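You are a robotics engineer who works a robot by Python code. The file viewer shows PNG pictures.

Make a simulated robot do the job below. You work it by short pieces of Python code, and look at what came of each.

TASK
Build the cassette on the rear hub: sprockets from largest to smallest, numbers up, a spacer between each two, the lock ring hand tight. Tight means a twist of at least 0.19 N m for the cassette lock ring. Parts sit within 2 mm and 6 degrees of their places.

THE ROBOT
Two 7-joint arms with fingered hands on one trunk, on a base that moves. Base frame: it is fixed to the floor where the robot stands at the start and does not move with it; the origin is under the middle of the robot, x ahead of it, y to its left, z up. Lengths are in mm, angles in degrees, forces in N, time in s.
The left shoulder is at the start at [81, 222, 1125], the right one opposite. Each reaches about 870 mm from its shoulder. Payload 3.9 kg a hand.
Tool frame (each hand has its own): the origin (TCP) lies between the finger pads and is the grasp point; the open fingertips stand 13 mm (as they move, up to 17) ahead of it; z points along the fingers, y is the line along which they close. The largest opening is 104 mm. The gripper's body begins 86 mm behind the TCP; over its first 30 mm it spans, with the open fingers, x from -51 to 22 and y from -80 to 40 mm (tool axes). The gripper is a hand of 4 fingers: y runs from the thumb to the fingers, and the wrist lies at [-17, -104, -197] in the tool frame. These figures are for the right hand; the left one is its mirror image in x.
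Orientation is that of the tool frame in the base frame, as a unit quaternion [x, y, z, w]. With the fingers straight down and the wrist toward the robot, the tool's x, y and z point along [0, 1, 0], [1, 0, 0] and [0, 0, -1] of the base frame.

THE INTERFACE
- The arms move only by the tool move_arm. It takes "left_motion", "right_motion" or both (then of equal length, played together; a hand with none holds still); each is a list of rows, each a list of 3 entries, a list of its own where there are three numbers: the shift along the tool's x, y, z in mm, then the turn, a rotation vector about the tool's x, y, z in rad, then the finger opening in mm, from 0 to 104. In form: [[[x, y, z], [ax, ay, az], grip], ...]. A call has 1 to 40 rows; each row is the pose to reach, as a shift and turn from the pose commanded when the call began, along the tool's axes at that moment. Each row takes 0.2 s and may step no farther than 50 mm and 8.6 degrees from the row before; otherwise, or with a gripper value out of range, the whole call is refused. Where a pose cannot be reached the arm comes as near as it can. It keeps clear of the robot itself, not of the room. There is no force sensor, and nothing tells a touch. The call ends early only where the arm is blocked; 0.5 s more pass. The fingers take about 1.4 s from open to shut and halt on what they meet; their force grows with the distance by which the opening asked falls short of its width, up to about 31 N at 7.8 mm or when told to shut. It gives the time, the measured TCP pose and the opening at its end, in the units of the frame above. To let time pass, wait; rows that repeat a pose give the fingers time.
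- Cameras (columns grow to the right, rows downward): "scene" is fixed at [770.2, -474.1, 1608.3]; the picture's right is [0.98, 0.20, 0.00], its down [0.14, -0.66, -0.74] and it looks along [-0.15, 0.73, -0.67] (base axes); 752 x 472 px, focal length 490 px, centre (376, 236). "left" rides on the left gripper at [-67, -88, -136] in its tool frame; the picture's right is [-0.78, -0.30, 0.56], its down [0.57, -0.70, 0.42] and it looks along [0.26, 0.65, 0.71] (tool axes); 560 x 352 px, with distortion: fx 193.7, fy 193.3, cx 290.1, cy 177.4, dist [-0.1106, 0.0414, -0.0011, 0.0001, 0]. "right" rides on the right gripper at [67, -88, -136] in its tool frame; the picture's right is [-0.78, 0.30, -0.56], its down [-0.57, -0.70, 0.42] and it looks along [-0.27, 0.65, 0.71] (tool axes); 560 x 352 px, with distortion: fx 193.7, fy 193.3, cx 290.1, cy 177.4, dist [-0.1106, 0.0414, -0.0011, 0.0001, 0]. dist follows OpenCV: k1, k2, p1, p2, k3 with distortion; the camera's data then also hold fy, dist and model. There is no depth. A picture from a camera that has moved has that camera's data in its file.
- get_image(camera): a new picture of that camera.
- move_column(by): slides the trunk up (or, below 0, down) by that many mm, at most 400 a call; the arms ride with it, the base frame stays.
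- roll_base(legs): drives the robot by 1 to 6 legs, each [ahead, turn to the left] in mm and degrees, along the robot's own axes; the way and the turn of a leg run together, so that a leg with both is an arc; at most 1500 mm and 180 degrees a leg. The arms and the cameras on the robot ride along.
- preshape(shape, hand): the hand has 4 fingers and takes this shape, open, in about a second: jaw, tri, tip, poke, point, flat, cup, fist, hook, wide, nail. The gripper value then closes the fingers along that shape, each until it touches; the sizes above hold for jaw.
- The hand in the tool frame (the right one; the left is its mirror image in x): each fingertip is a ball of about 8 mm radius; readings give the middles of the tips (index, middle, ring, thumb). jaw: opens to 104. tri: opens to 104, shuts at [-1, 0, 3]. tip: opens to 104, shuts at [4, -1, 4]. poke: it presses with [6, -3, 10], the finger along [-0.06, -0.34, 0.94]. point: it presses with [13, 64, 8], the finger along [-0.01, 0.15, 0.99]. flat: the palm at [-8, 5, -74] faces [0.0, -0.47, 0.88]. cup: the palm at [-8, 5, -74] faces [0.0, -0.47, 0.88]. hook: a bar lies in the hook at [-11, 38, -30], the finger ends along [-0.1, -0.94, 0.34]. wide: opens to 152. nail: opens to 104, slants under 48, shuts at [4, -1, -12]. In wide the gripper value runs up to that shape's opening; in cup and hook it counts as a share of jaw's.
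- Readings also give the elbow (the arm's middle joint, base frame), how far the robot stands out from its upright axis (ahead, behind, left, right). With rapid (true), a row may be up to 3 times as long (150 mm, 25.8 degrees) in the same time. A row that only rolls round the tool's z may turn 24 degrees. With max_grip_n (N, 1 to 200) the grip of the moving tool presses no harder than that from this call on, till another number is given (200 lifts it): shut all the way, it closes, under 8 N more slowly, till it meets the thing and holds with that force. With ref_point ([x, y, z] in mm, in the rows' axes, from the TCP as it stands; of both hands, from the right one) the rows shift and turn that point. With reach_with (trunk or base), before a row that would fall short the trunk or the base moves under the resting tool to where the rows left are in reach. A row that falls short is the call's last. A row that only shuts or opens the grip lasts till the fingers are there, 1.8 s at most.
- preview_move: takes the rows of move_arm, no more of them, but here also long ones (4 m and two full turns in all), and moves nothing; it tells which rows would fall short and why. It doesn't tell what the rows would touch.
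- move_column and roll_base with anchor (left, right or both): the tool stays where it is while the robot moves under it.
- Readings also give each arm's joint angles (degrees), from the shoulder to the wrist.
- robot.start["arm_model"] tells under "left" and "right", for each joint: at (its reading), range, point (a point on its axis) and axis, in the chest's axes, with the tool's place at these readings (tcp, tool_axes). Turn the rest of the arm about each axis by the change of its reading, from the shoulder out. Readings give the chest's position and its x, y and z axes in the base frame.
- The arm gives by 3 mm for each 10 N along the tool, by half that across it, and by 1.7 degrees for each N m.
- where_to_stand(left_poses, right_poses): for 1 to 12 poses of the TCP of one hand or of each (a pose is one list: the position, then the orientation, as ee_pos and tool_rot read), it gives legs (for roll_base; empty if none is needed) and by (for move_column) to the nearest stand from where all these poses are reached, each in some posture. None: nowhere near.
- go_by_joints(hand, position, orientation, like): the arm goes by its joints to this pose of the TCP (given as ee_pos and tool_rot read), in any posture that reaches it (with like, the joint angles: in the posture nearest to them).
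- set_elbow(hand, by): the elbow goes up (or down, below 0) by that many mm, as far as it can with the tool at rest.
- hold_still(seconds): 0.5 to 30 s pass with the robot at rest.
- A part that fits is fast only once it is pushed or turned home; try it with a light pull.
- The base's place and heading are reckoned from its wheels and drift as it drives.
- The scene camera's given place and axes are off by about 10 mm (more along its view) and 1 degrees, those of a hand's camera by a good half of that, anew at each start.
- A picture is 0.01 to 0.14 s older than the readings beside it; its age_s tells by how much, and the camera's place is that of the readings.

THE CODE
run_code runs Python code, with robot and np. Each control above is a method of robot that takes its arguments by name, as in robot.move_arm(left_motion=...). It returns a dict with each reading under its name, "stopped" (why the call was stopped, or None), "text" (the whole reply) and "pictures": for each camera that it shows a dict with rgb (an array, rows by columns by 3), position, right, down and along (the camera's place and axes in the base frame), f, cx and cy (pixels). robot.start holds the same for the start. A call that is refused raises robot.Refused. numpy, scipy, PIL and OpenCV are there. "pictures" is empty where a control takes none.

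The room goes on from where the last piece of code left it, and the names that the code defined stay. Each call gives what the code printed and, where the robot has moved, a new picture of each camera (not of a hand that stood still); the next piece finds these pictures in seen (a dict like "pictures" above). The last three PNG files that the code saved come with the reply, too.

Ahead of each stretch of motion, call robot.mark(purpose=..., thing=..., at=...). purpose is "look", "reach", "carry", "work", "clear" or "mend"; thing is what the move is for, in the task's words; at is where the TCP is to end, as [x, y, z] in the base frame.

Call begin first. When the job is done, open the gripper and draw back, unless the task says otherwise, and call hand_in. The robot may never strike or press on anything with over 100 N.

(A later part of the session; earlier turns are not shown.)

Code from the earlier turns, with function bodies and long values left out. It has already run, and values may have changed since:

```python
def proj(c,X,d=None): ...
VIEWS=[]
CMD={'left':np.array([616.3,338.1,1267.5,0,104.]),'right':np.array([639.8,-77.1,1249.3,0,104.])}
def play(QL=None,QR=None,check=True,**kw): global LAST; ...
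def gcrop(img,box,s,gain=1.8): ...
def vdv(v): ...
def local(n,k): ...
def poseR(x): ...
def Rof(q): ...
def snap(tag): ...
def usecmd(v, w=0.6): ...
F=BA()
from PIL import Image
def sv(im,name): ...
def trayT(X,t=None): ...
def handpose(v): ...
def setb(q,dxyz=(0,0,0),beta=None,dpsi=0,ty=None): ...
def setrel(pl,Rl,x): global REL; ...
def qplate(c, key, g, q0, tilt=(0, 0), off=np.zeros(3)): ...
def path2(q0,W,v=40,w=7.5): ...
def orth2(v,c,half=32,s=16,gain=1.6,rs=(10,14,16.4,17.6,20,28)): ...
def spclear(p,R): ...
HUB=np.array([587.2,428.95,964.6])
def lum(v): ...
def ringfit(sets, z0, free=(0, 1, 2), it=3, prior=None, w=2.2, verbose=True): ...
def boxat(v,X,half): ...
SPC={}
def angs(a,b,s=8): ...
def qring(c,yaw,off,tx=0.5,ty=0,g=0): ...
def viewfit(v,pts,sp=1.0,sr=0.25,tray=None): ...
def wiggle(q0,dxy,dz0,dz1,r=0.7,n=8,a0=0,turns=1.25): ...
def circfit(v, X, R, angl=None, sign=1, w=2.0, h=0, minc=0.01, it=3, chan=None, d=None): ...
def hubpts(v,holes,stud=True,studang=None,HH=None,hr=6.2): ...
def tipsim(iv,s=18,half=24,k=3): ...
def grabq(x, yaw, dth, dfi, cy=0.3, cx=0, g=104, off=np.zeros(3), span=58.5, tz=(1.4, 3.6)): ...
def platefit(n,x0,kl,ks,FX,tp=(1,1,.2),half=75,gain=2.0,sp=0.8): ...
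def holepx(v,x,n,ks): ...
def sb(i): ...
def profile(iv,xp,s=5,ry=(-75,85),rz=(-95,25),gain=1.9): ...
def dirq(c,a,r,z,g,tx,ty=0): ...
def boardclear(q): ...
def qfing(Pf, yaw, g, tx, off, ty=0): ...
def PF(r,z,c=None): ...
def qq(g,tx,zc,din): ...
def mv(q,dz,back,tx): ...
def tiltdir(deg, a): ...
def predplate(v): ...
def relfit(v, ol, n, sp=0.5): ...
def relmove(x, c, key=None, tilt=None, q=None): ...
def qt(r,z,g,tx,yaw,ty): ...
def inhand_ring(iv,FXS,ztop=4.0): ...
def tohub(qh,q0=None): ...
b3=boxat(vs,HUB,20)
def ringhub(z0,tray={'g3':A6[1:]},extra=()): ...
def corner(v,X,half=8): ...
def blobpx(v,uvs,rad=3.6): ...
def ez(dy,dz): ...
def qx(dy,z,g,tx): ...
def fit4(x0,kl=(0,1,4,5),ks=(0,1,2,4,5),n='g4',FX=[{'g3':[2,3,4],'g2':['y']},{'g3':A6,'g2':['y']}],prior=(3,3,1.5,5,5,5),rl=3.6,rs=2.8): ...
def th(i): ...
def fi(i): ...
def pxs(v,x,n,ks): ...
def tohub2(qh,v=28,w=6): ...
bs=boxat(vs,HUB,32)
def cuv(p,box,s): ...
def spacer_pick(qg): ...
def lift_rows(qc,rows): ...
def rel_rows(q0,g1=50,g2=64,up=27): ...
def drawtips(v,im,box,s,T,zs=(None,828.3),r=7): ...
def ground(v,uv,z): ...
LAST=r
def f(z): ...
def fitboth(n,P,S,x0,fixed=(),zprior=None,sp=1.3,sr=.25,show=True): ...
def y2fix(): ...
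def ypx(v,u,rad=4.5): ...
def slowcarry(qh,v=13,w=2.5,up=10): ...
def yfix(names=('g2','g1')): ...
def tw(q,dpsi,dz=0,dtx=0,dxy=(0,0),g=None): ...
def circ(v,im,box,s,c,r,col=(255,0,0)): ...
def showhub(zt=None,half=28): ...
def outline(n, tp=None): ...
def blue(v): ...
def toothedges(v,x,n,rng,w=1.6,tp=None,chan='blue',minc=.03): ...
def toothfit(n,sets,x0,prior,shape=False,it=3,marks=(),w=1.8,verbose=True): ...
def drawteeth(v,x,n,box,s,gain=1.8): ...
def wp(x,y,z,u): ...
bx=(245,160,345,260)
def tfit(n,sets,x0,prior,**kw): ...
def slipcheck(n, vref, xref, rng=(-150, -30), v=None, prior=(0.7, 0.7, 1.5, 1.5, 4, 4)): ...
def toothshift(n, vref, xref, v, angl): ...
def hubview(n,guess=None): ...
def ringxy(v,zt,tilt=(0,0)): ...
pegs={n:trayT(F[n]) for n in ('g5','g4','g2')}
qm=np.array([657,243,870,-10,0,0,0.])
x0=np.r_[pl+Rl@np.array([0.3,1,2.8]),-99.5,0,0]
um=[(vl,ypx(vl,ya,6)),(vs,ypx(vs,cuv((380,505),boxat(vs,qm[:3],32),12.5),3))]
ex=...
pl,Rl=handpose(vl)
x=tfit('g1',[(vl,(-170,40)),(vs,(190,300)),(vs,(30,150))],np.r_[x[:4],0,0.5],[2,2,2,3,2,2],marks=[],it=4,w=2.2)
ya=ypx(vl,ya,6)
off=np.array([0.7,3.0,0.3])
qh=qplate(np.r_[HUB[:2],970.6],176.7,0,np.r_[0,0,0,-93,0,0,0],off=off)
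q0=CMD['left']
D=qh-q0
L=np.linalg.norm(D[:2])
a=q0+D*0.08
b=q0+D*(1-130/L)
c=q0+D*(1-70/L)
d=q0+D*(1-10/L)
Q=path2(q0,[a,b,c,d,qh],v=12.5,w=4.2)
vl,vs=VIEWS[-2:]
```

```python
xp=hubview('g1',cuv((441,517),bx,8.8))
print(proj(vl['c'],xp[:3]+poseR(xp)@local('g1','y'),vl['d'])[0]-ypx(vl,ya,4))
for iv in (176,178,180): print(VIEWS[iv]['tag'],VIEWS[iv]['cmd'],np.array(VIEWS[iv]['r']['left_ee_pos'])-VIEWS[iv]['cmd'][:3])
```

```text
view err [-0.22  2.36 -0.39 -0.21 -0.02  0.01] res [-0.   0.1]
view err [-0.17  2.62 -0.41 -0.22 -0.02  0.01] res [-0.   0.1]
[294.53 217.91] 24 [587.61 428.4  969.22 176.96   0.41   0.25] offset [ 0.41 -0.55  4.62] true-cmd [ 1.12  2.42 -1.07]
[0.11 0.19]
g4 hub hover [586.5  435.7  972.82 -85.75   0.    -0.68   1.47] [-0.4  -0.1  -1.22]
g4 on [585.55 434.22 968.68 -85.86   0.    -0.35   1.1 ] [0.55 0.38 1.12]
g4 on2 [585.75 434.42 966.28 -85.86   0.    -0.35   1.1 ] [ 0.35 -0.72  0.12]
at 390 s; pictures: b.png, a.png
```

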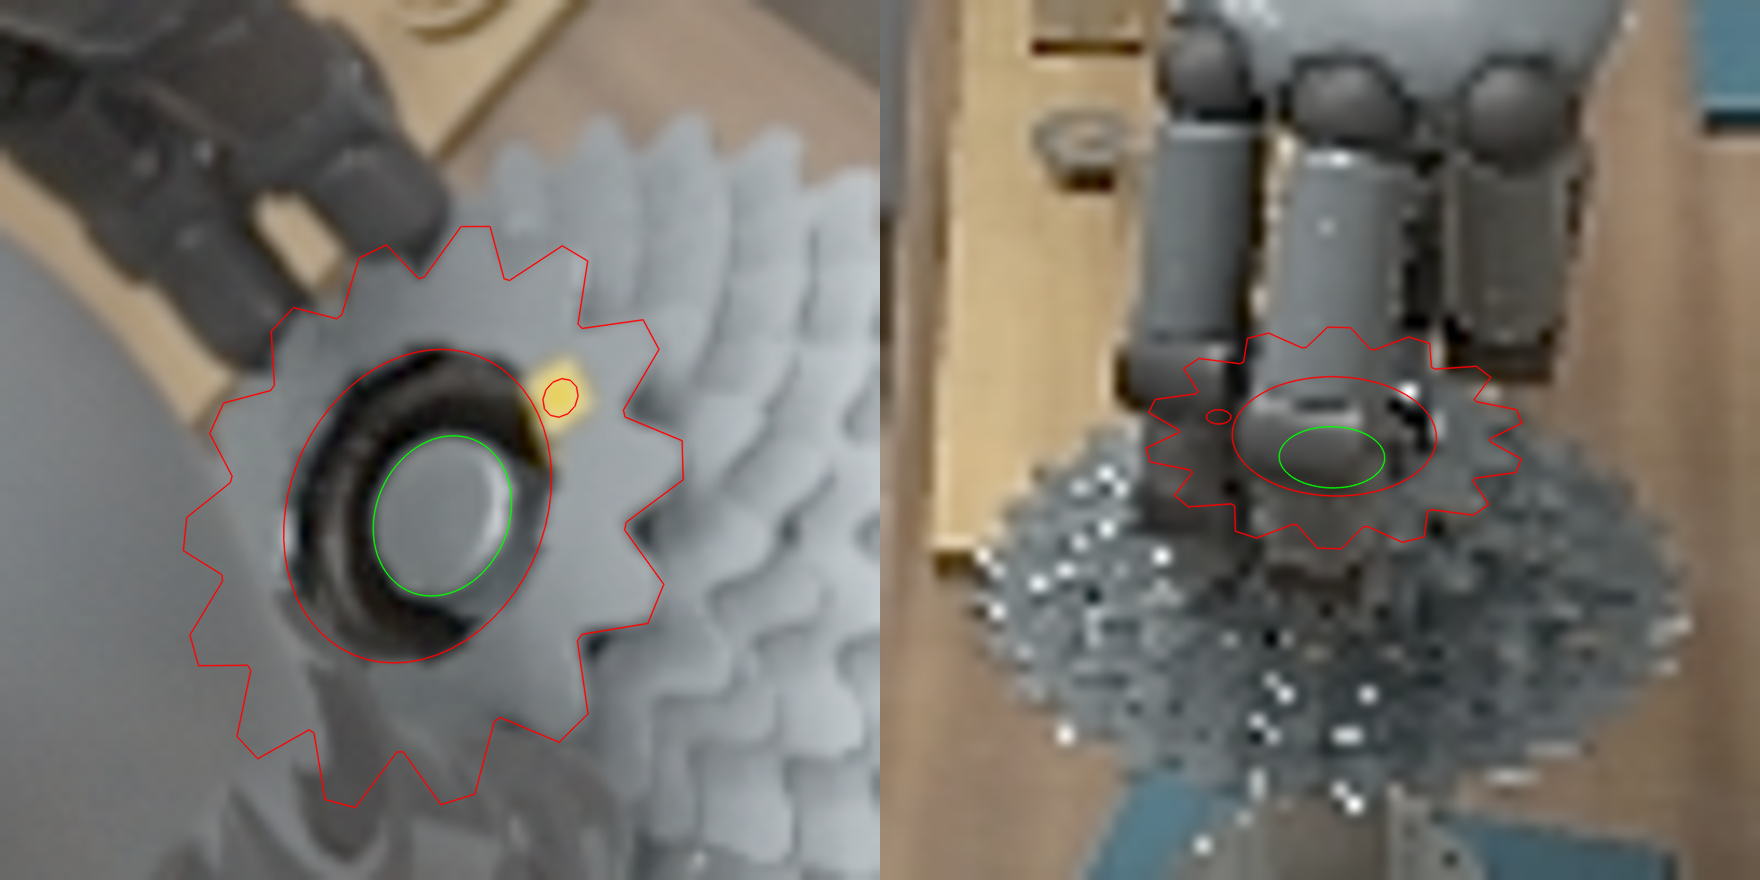

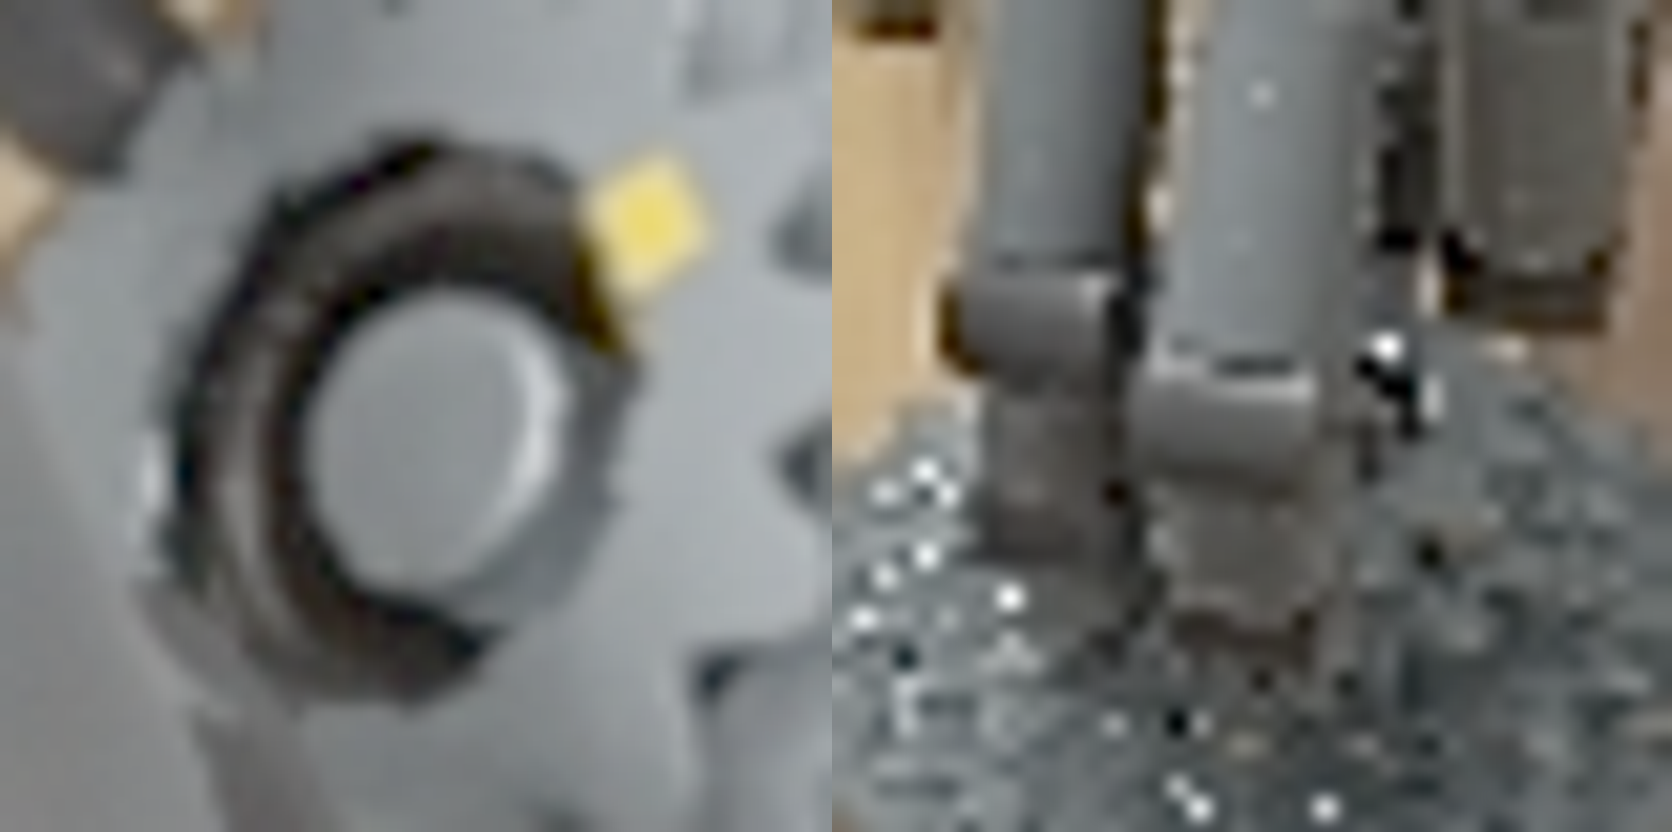

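```python
q0=CMD['left'].copy(); uv0=circfit(vl,HUB,8.5,sign=-1,w=2.6)[0]
play(np.array([setb(q0,(-.3,.4,-.7)),setb(q0,(-.35,.45,-1.6)),setb(q0,(-.35,.45,-2.3))]),max_grip_n=4.5)
snap('g1 low'); vl,vs=VIEWS[-2:]; usecmd(vl,.6)
xp=hubview('g1',uv0+[-1,-.7]); print(proj(vl['c'],xp[:3]+poseR(xp)@local('g1','y'),vl['d'])[0]-ypx(vl,ya,3.2))
```

```text
t 391.1 stopped None cmd [585.77 427.91 971.36 -94.39   0.    -0.19   0.18] d [ 0.13 -2.71  1.24] yaw -94.36 tilt [-0.11  0.  ] grip 49.0
views 284 285 cam-cmd [ 0.04 -2.22  1.83] rot err [ 0.24 -0.2  -0.12] tips [[-10.3, 32.0, 4.1], [11.0, 31.5, 4.0], [30.3, -6.7, -62.0], [0.7, -32.6, 3.2]]
view err [-0.07  3.3  -0.45 -0.25 -0.01  0.01] res [-0.   0.1]
view err [-0.85  2.77 -0.4  -0.23 -0.09  0.02] res [-0.   0.1]
[294.68 217.85] 24 [588.34 427.49 967.79 176.97   0.38   0.03] offset [ 1.14 -1.46  3.19] true-cmd [ 2.19  1.07 -0.2 ]
[-2.14 -1.64]
at 391 s; pictures: scene, left, b.png, a.png
```

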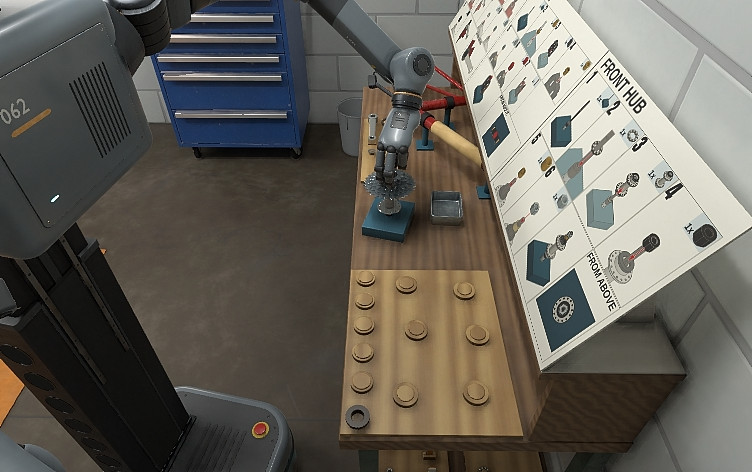

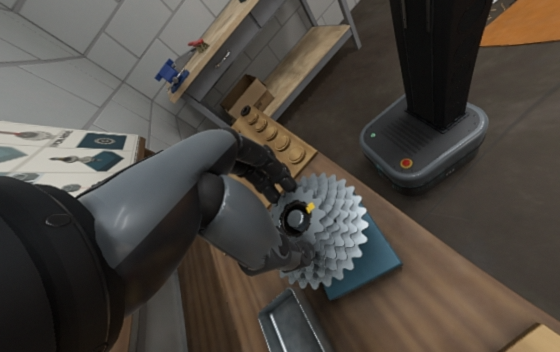

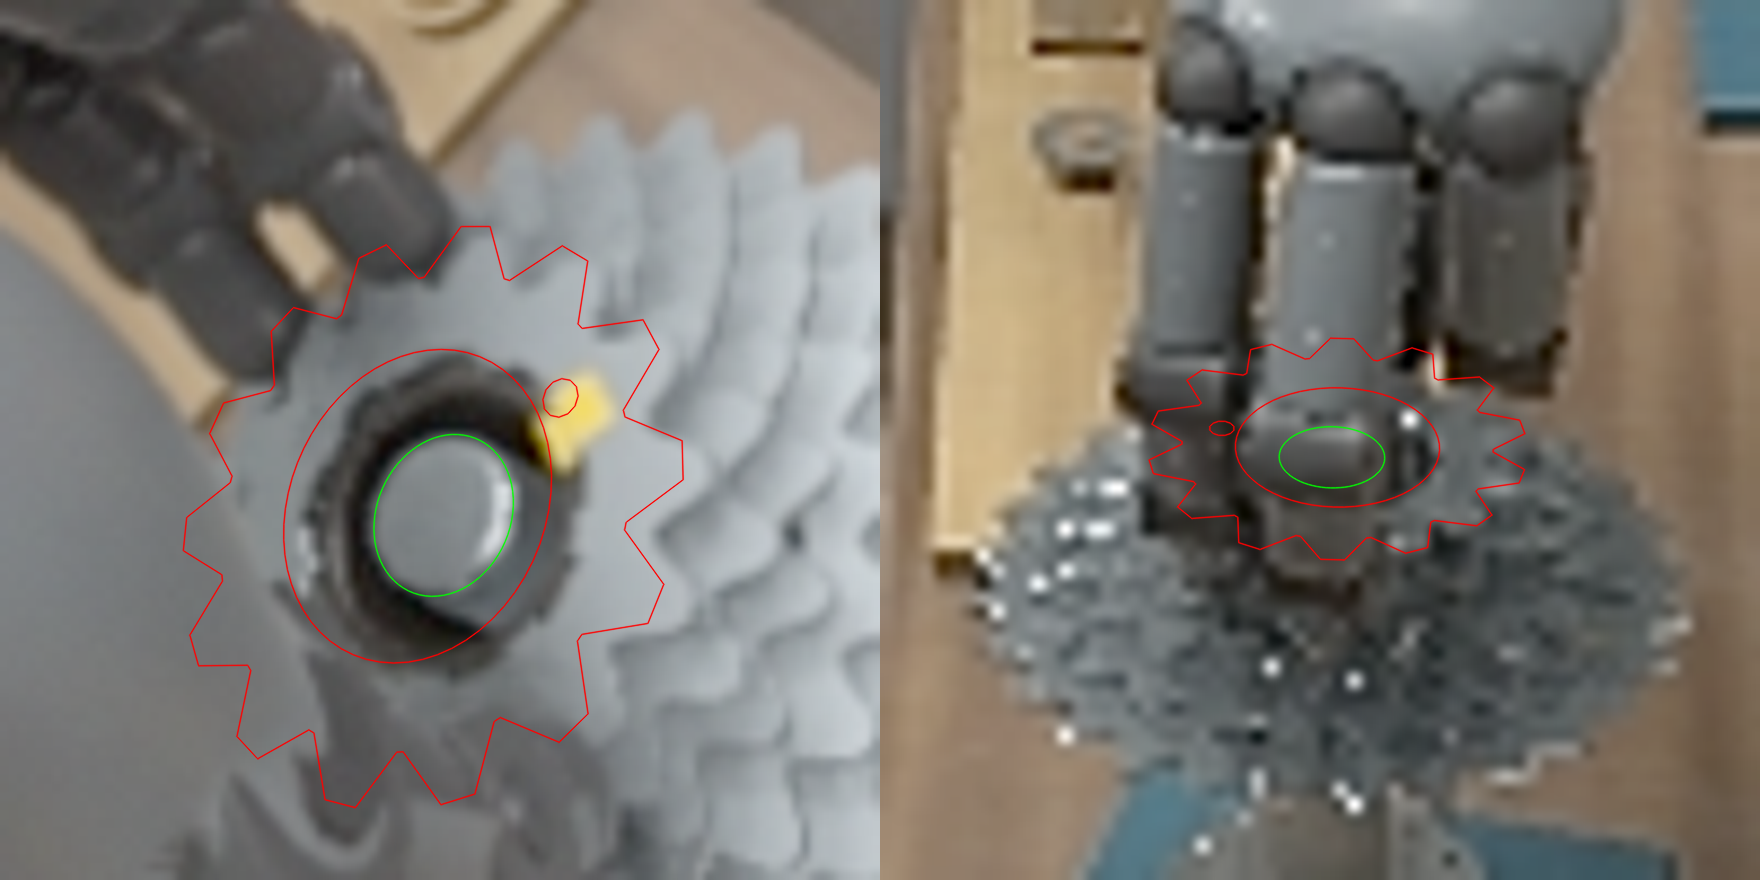

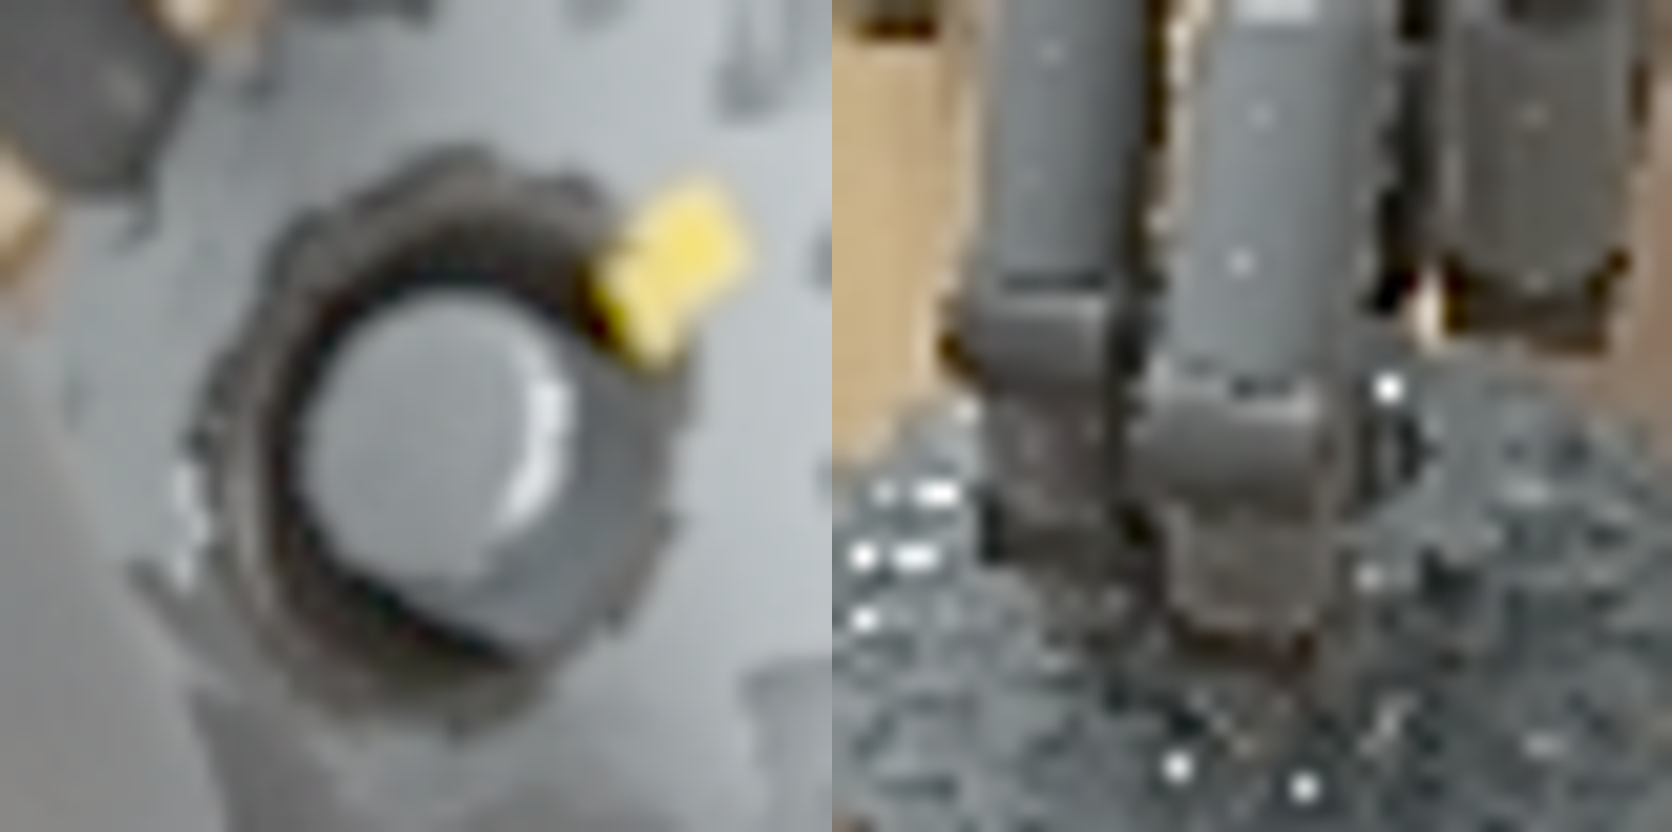

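```python
q0=CMD['left'].copy()
Q=np.array([tw(q0,0,1,g=58),tw(q0,0,3,g=64),tw(q0,0,10,g=66),tw(q0,0,18,g=66)])
robot.mark(purpose='clear',thing='smallest sprocket',at=[float(v) for v in Q[-1][:3]])
play(Q,max_grip_n=4.5)
snap('g1 released'); vl,vs=VIEWS[-2:]; usecmd(vl,.6)
vl.pop('d',None); viewfit(vl,[(HUB,proj(vl['c'],HUB,vdv(vl))[0]+[0.3,-3.2],.15)],sp=1.6,sr=.3)
uv=circfit(vl,HUB,8.5,sign=-1,w=2.8)[0]; vl.pop('d',None); viewfit(vl,[(HUB,uv,.15)],sp=1.6,sr=.3)
X1H=np.r_[HUB[:2],964.5,176.5,0,0]; b2=boxat(vl,HUB,38)
sv(np.hstack([np.array(gcrop(vl['c']['rgb'],b2,11,1.6)),drawteeth(vl,X1H,'g1',b2,11,1.6)]),'a.png')
sv(np.hstack([np.array(gcrop(vs['c']['rgb'],b3,21,1.5)),drawteeth(vs,X1H,'g1',b3,21,1.5)]),'b.png')
```

```text
t 392.3 stopped None cmd [585.77 427.91 989.36 -94.39  66.    -0.19   0.18] d [ 0.93  0.89 -0.16] yaw -94.13 tilt [-0.11  0.12] grip 65.9
views 286 287 cam-cmd [ 0.84 -0.61  0.44] rot err [ 0.37 -0.2  -0.23] tips [[-10.7, 39.8, 4.4], [11.0, 39.2, 3.6], [29.4, -7.5, -54.3], [0.6, -42.1, 2.0]]
view err [-0.24  2.27 -0.41 -0.22 -0.02  0.02] res [-0.   0.1]
view err [-0.39  2.47 -0.41 -0.24 -0.04  0.02] res [-0.   0.1]
at 392 s; pictures: scene, left, a.png, b.png
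```

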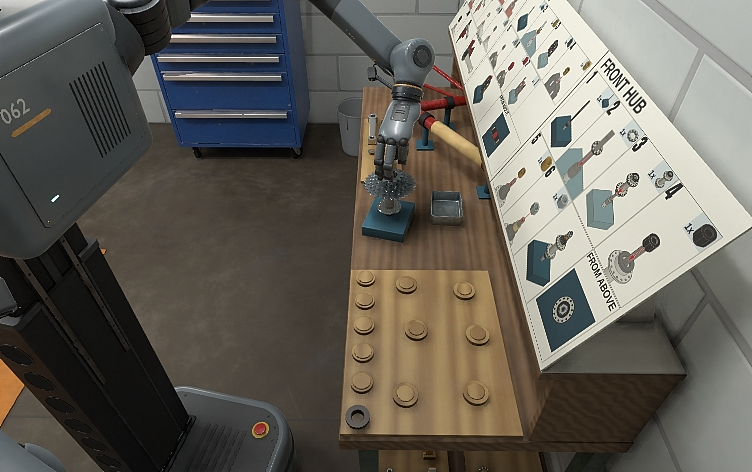

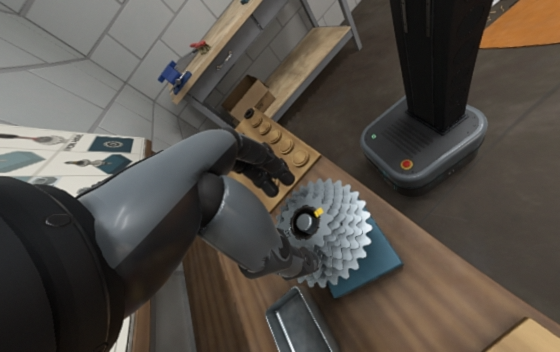

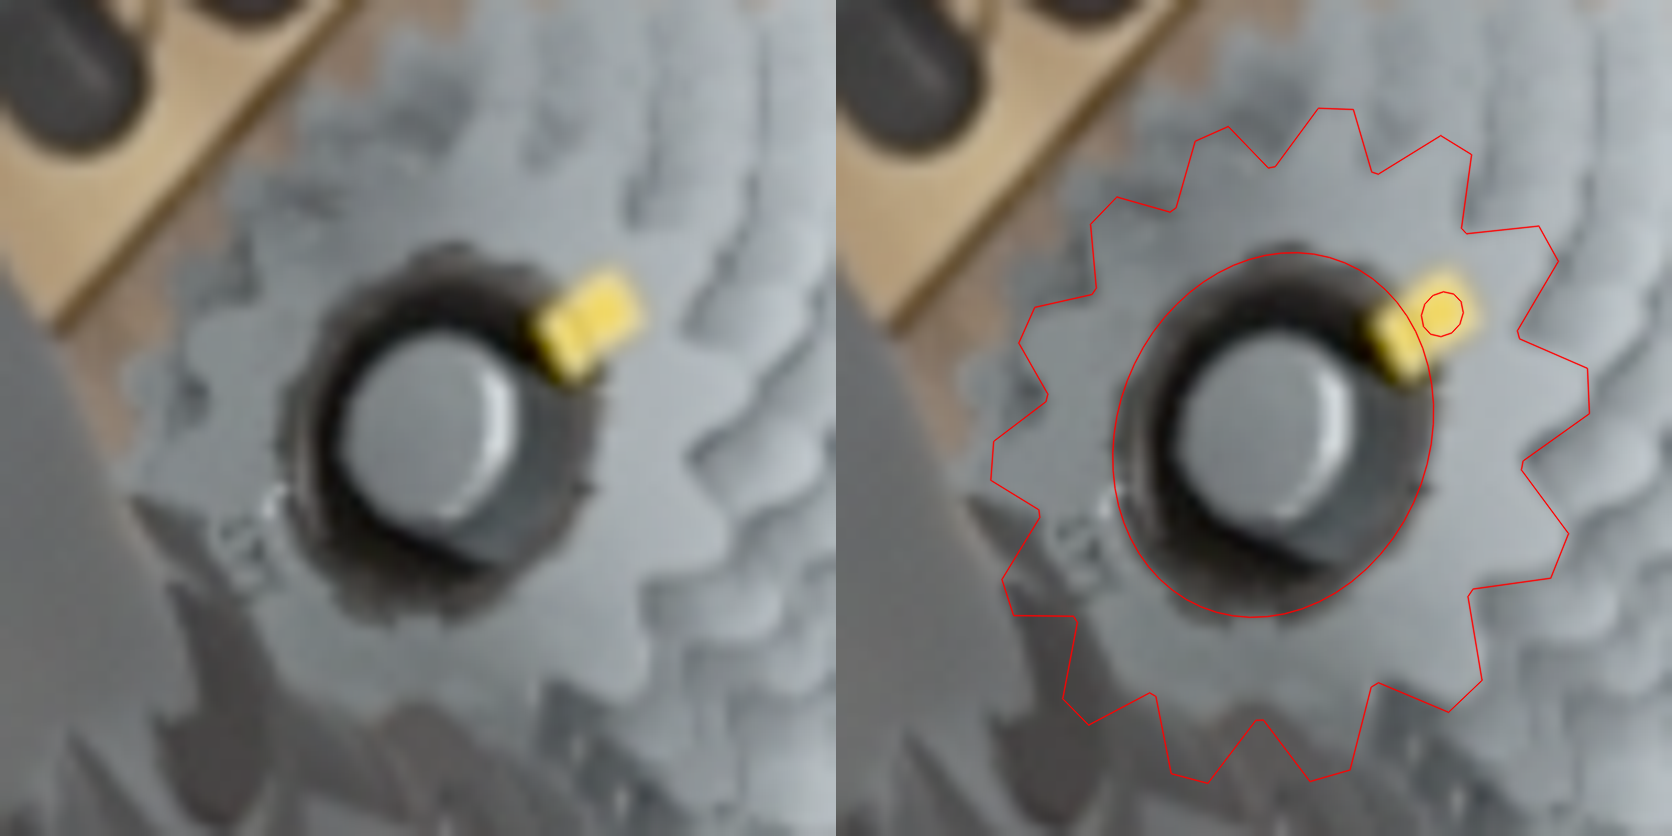

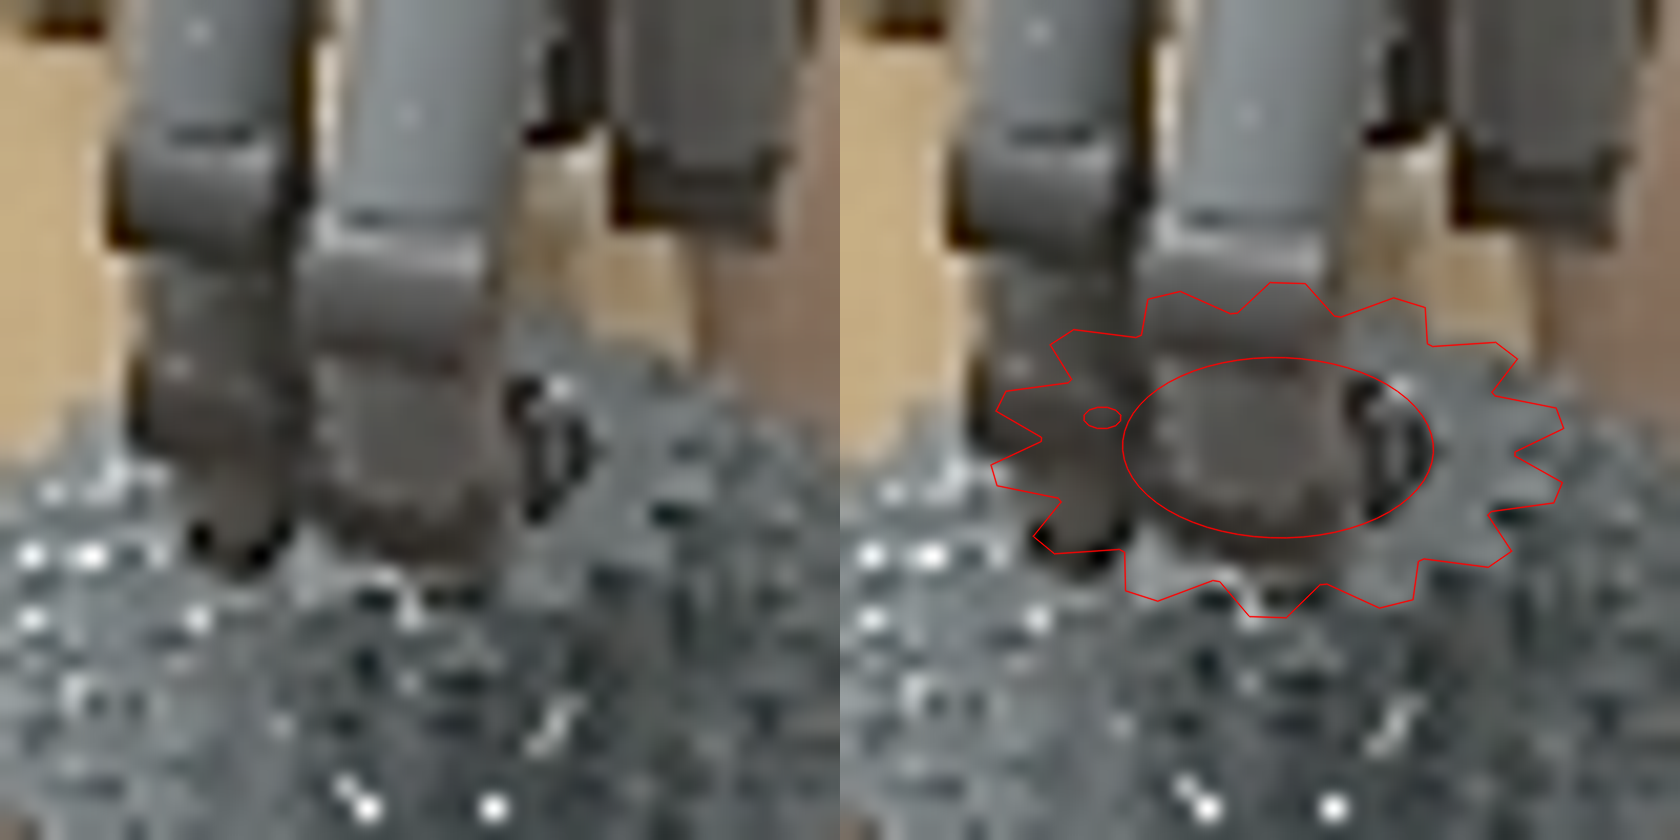

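```python
LR=np.array([638,-75.5,839.])
ims=[]
for iv in (194,204,262,234,200,287):
    v=VIEWS[iv]; u=proj(v['c'],LR-[0,0,4],v.get('d',vdv(v)))[0]; half={194:48,204:40,262:28,234:28,200:30,287:20}[iv]
    if not (0<u[0]<v['c']['rgb'].shape[1] and 0<u[1]<v['c']['rgb'].shape[0]): v=VIEWS[192]; half=44
    b=boxat(v,LR-[0,0,4],half); im=gcrop(v['c']['rgb'],b,8,2.2 if v['cam']=='left' else 1.5).resize((560,560),Image.BICUBIC); ims.append(np.array(im))
sv(np.vstack([np.hstack(ims[:3]),np.hstack(ims[3:])]),'a.png')
```

```text
at 392 s; pictures: a.png
```

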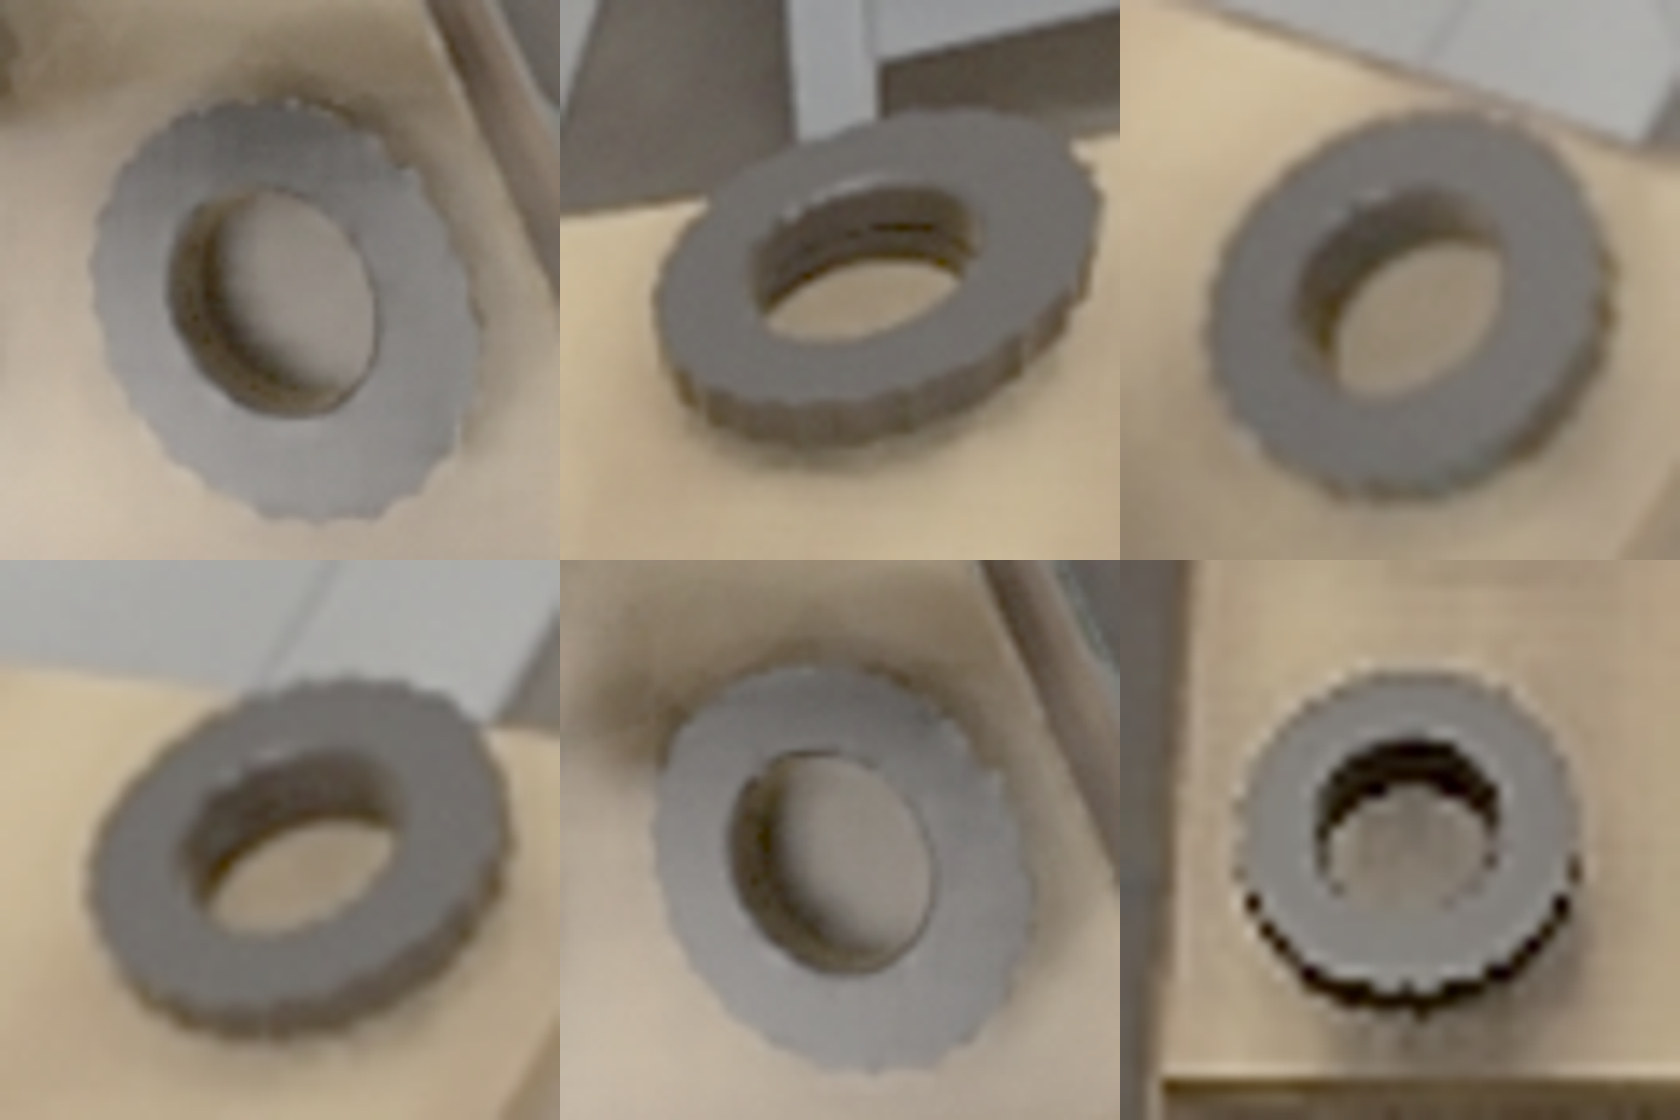

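```python
z0=np.array([638,-75,838.5,0,0,20.3,5,10.2])
sets=[(VIEWS[194],angs(0,360),False),(VIEWS[192],angs(0,360),False),(VIEWS[204],angs(20,200),False),(VIEWS[262],angs(0,360),False),(VIEWS[287],angs(0,360),False),(VIEWS[273],angs(0,360),False)]
zo=ringfit(sets,z0,free=(0,1,2,5,6),w=3,it=4)
sets2=[(VIEWS[i],angs(0,360),True) for i in (194,192,204,262,287)]
z1=zo.copy(); z1[6]=10
zi=ringfit(sets2,z1,free=(6,7),w=3,it=4)
ims=[]
for iv,half in ((194,48),(204,40),(287,20)):
    v=VIEWS[iv]; b=boxat(v,LR-[0,0,4],half); s=560/(2*half); im=np.array(gcrop(v['c']['rgb'],b,s,2.2 if v['cam']=='left' else 1.5))
    for r_,z_,col in ((zo[5],zo[2],(255,0,0)),(zo[5],zo[2]-zo[6],(255,128,0)),(zi[7],zo[2],(0,255,0)),(zi[7],zo[2]-zi[6],(0,255,255))): circ(v,im,b,s,np.r_[zo[:2],z_],r_,col)
    ims.append(im[:559,:559])
sv(np.hstack(ims),'a.png')
print(LAST["left joints allow a turn about the tool's z of"],LAST['left_joint angles'])
for j in robot.start['arm_model']['left']['joints'] if 'joints' in robot.start['arm_model']['left'] else [robot.start['arm_model']['left']]: print(j)
```

```text
ring [636.85 -74.18 837.9    0.     0.    20.19   4.05  10.2 ] sd [0.03 0.04 0.16 0.04 0.27] n [37, 26, 15, 45, 46, 46] rms px 0.41
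ring [636.85 -74.18 837.9    0.     0.    20.19   9.44  10.3 ] sd [0.17 0.03] n [21, 26, 18, 40, 36] rms px 0.54
[250.0, -210.0] [74.3, 89.6, -120.9, 77.9, -20.2, 64.3, 49.2]
{'at': [31.16, 69.34, 16.0, 127.12, 75.01, -110.58, 38.38], 'range': [[-66.0, 170.0], [-23.0, 147.0], [-147.0, 147.0], [2.0, 144.0], [-164.0, 164.0], [-115.0, 115.0], [-172.0, 172.0]], 'point': [[69.8, 153.5, 0.1], [80.4, 222.1, 2.9], [108.0, 301.0, -20.3], [193.4, 483.9, -53.7], [254.5, 441.4, 31.4], [371.8, 354.9, 221.9], [404.9, 354.9, 178.0]], 'axis': [[0.0001, -0.9553, -0.2956], [0.8557, -0.1529, 0.4944], [-0.3175, -0.9095, 0.2682], [0.6287, -0.4137, -0.6585], [-0.3744, 0.5812, -0.7225], [-0.4957, -0.7839, -0.3737], [-0.602, 0.0, 0.7985]], 'slides': [False, False, False, False, False, False, False], 'tcp': [476.3, 338.1, 25.3], 'tool_axes': [[0.0, 1.0, 0.0], [1.0, 0.0, 0.0003], [0.0003, 0.0, -1.0]]}
at 392 s; pictures: a.png
```

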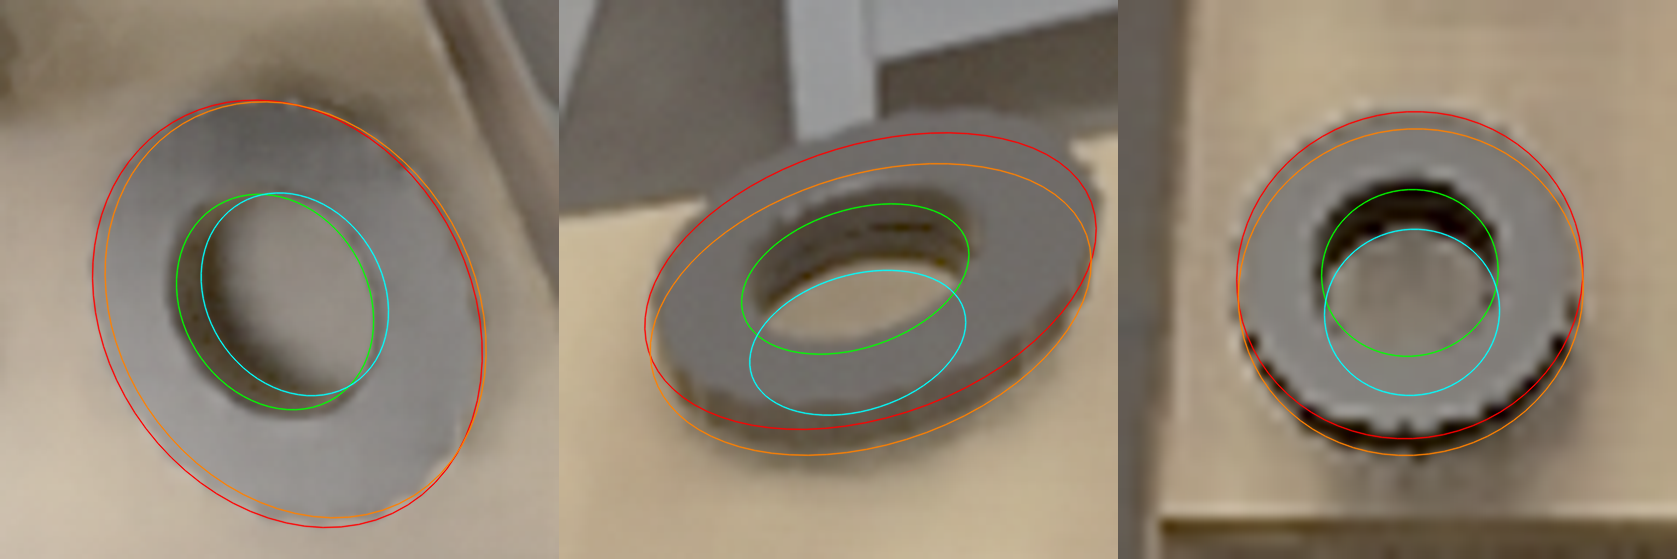

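```python
import inspect
print(robot.start.keys())
print(LAST['text'])
s=robot.get_image(camera='scene')['pictures']['scene']
sv(Image.fromarray(s['rgb']).resize((1504,944),Image.BICUBIC),'a.png')
# list of left views where the lock ring is nearest
L=[]
for i,v in enumerate(VIEWS):
    if v['cam']!='left': continue
    p=np.array(v['c']['position']); u=proj(v['c'],zo[:3],v.get('d',vdv(v)))[0]
    Y=(zo[:3]-p)@np.array(v['c']['along'])
    if Y>0 and 0<u[0]<560 and 0<u[1]<352: L.append((round(np.linalg.norm(zo[:3]-p)),i,v['tag'],u.round()))
L.sort(key=lambda a:a[0]); 
for l in L[:25]: print(l)
```

```text
dict_keys(['stopped', 'text', 'time_s', 'left_ee_pos', 'left_tool_rot', 'left_grip_width', 'left_shape', 'left_fingertips', 'left_joint angles', 'left_elbow', 'right_ee_pos', 'right_tool_rot', 'right_grip_width', 'right_shape', 'right_fingertips', 'right_joint angles', 'right_elbow', 'trunk travel left (down, up)', 'robot x, y, heading', 'stands out', 'chest position', 'chest axes', 'pictures', 'arm_model'])
time_s: 392.3
left_ee_pos: [586.7, 428.8, 989.2]
left_tool_rot: [0.999, -0.036, -0.001, -0.001]
left_grip_width: 65.9
left_shape: tri
left_fingertips: [[-10.7, 39.8, 4.4], [11.0, 39.2, 3.6], [29.4, -7.5, -54.3], [0.6, -42.1, 2.0]]
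left_joint angles: [74.3, 89.6, -120.9, 77.9, -20.2, 64.3, 49.2]
left_elbow: [332.8, 487.2, 1385.7]
right_ee_pos: [515.7, -387.8, 1180.2]
right_tool_rot: [0.818, 0.574, 0.027, 0.036]
right_grip_width: 0.2
right_shape: point
right_fingertips: [[13.1, 62.7, 0.0], [-11.2, -6.9, -56.7], [-30.1, -10.0, -61.4], [18.3, 29.1, -26.8]]
right_joint angles: [64.4, 146.9, -74.9, 140.4, -95.9, 36.5, -134.6]
right_elbow: [83.1, -425.9, 1489.9]
left joints allow a turn about the tool's z of: [250.0, -210.0]
trunk travel left (down, up): [-789.0, 151.0]
robot x, y, heading: [138.5, -1.5, 0.1]
stands out: [521.0, 235.0, 624.0, 503.0]
chest position: [138.2, -0.3, 1335.3]
chest axes: [[1.0, -0.0007, 0.0001], [0.0007, 1.0, 0.0002], [-0.0001, -0.0002, 1.0]]
(147, 194, 'g3 closed', array([368., 300.]))
(147, 196, 'g3 test', array([372., 298.]))
(155, 198, 'g3 lifted', array([375., 297.]))
(161, 192, 'g3 hover', array([368., 293.]))
(167, 202, 'g3 nail hover', array([487., 332.]))
(182, 206, 'g3 nail closed', array([425.,  83.]))
(184, 204, 'g3 nail low', array([426.,  86.]))
(189, 264, 'sp5 lifted', array([343., 166.]))
(191, 208, 'g3 nail lifted', array([427.,  93.]))
(193, 262, 'sp5 hover', array([340., 167.]))
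(213, 234, 'sp4 hover', array([373., 116.]))
(213, 236, 'sp4 lifted', array([375., 115.]))
(248, 182, 'sp3 hover', array([403.,  67.]))
(248, 184, 'sp3 lifted', array([405.,  69.]))
(273, 84, 'lift', array([130., 173.]))
(278, 82, 'pinch', array([136., 172.]))
(280, 76, 'prepinch', array([168., 170.]))
(280, 78, 'pin', array([148., 184.]))
(286, 150, 'sp2 grip', array([432.,   9.]))
(292, 148, 'sp2 hover', array([433.,  23.]))
(292, 152, 'sp2 lifted', array([434.,  23.]))
(297, 80, 'under', array([154., 170.]))
(303, 74, 'tri', array([187., 170.]))
(374, 100, 'sp1pre', array([456.,  34.]))
(551, 146, 'g5 dropped', array([154.,  37.]))
at 392 s; pictures: a.png
```

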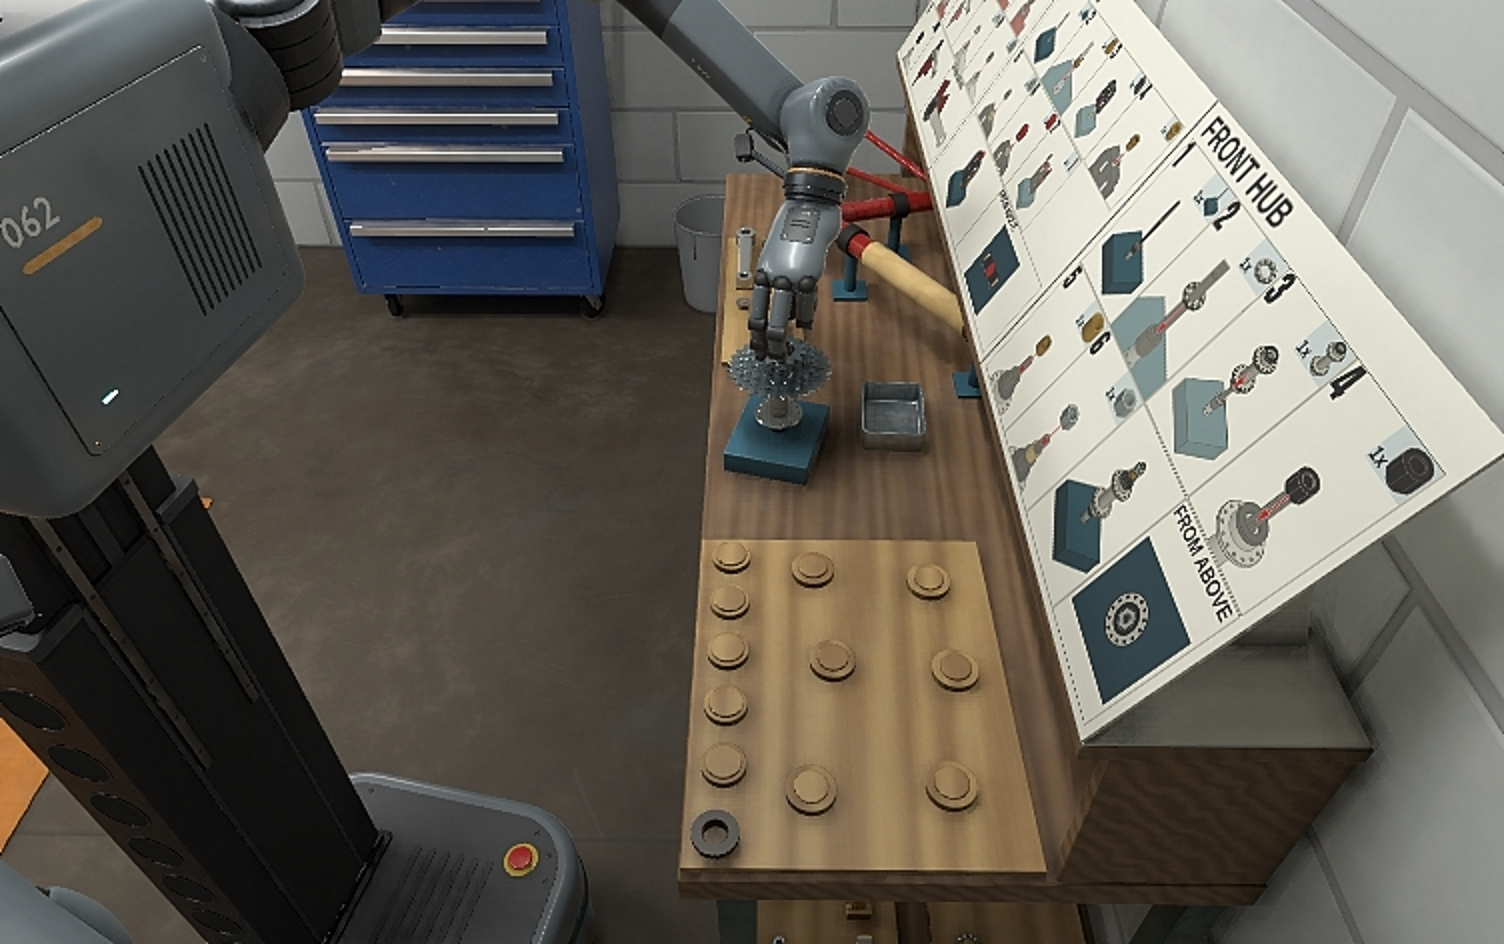

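```python
ims=[]
for i in (194,192,206,264):
    v=VIEWS[i]; b=boxat(v,zo[:3],40)
    b=(b[0],min(b[1],352-80),b[2],min(b[1],352-80)+80)
    ims.append(np.array(gcrop(v['c']['rgb'],b,9,2.2)))
sv(np.vstack([np.hstack(ims[:2]),np.hstack(ims[2:])]),'a.png')
b=(335,393,381,439)
im=np.array(gcrop(s['rgb'],b,18,1.8))
sv(im,'b.png')
sv(gcrop(VIEWS[286]['c']['rgb'],(200,100,400,300),5,1.8),'c.png')
```

```text
at 392 s; pictures: a.png, b.png, c.png
```

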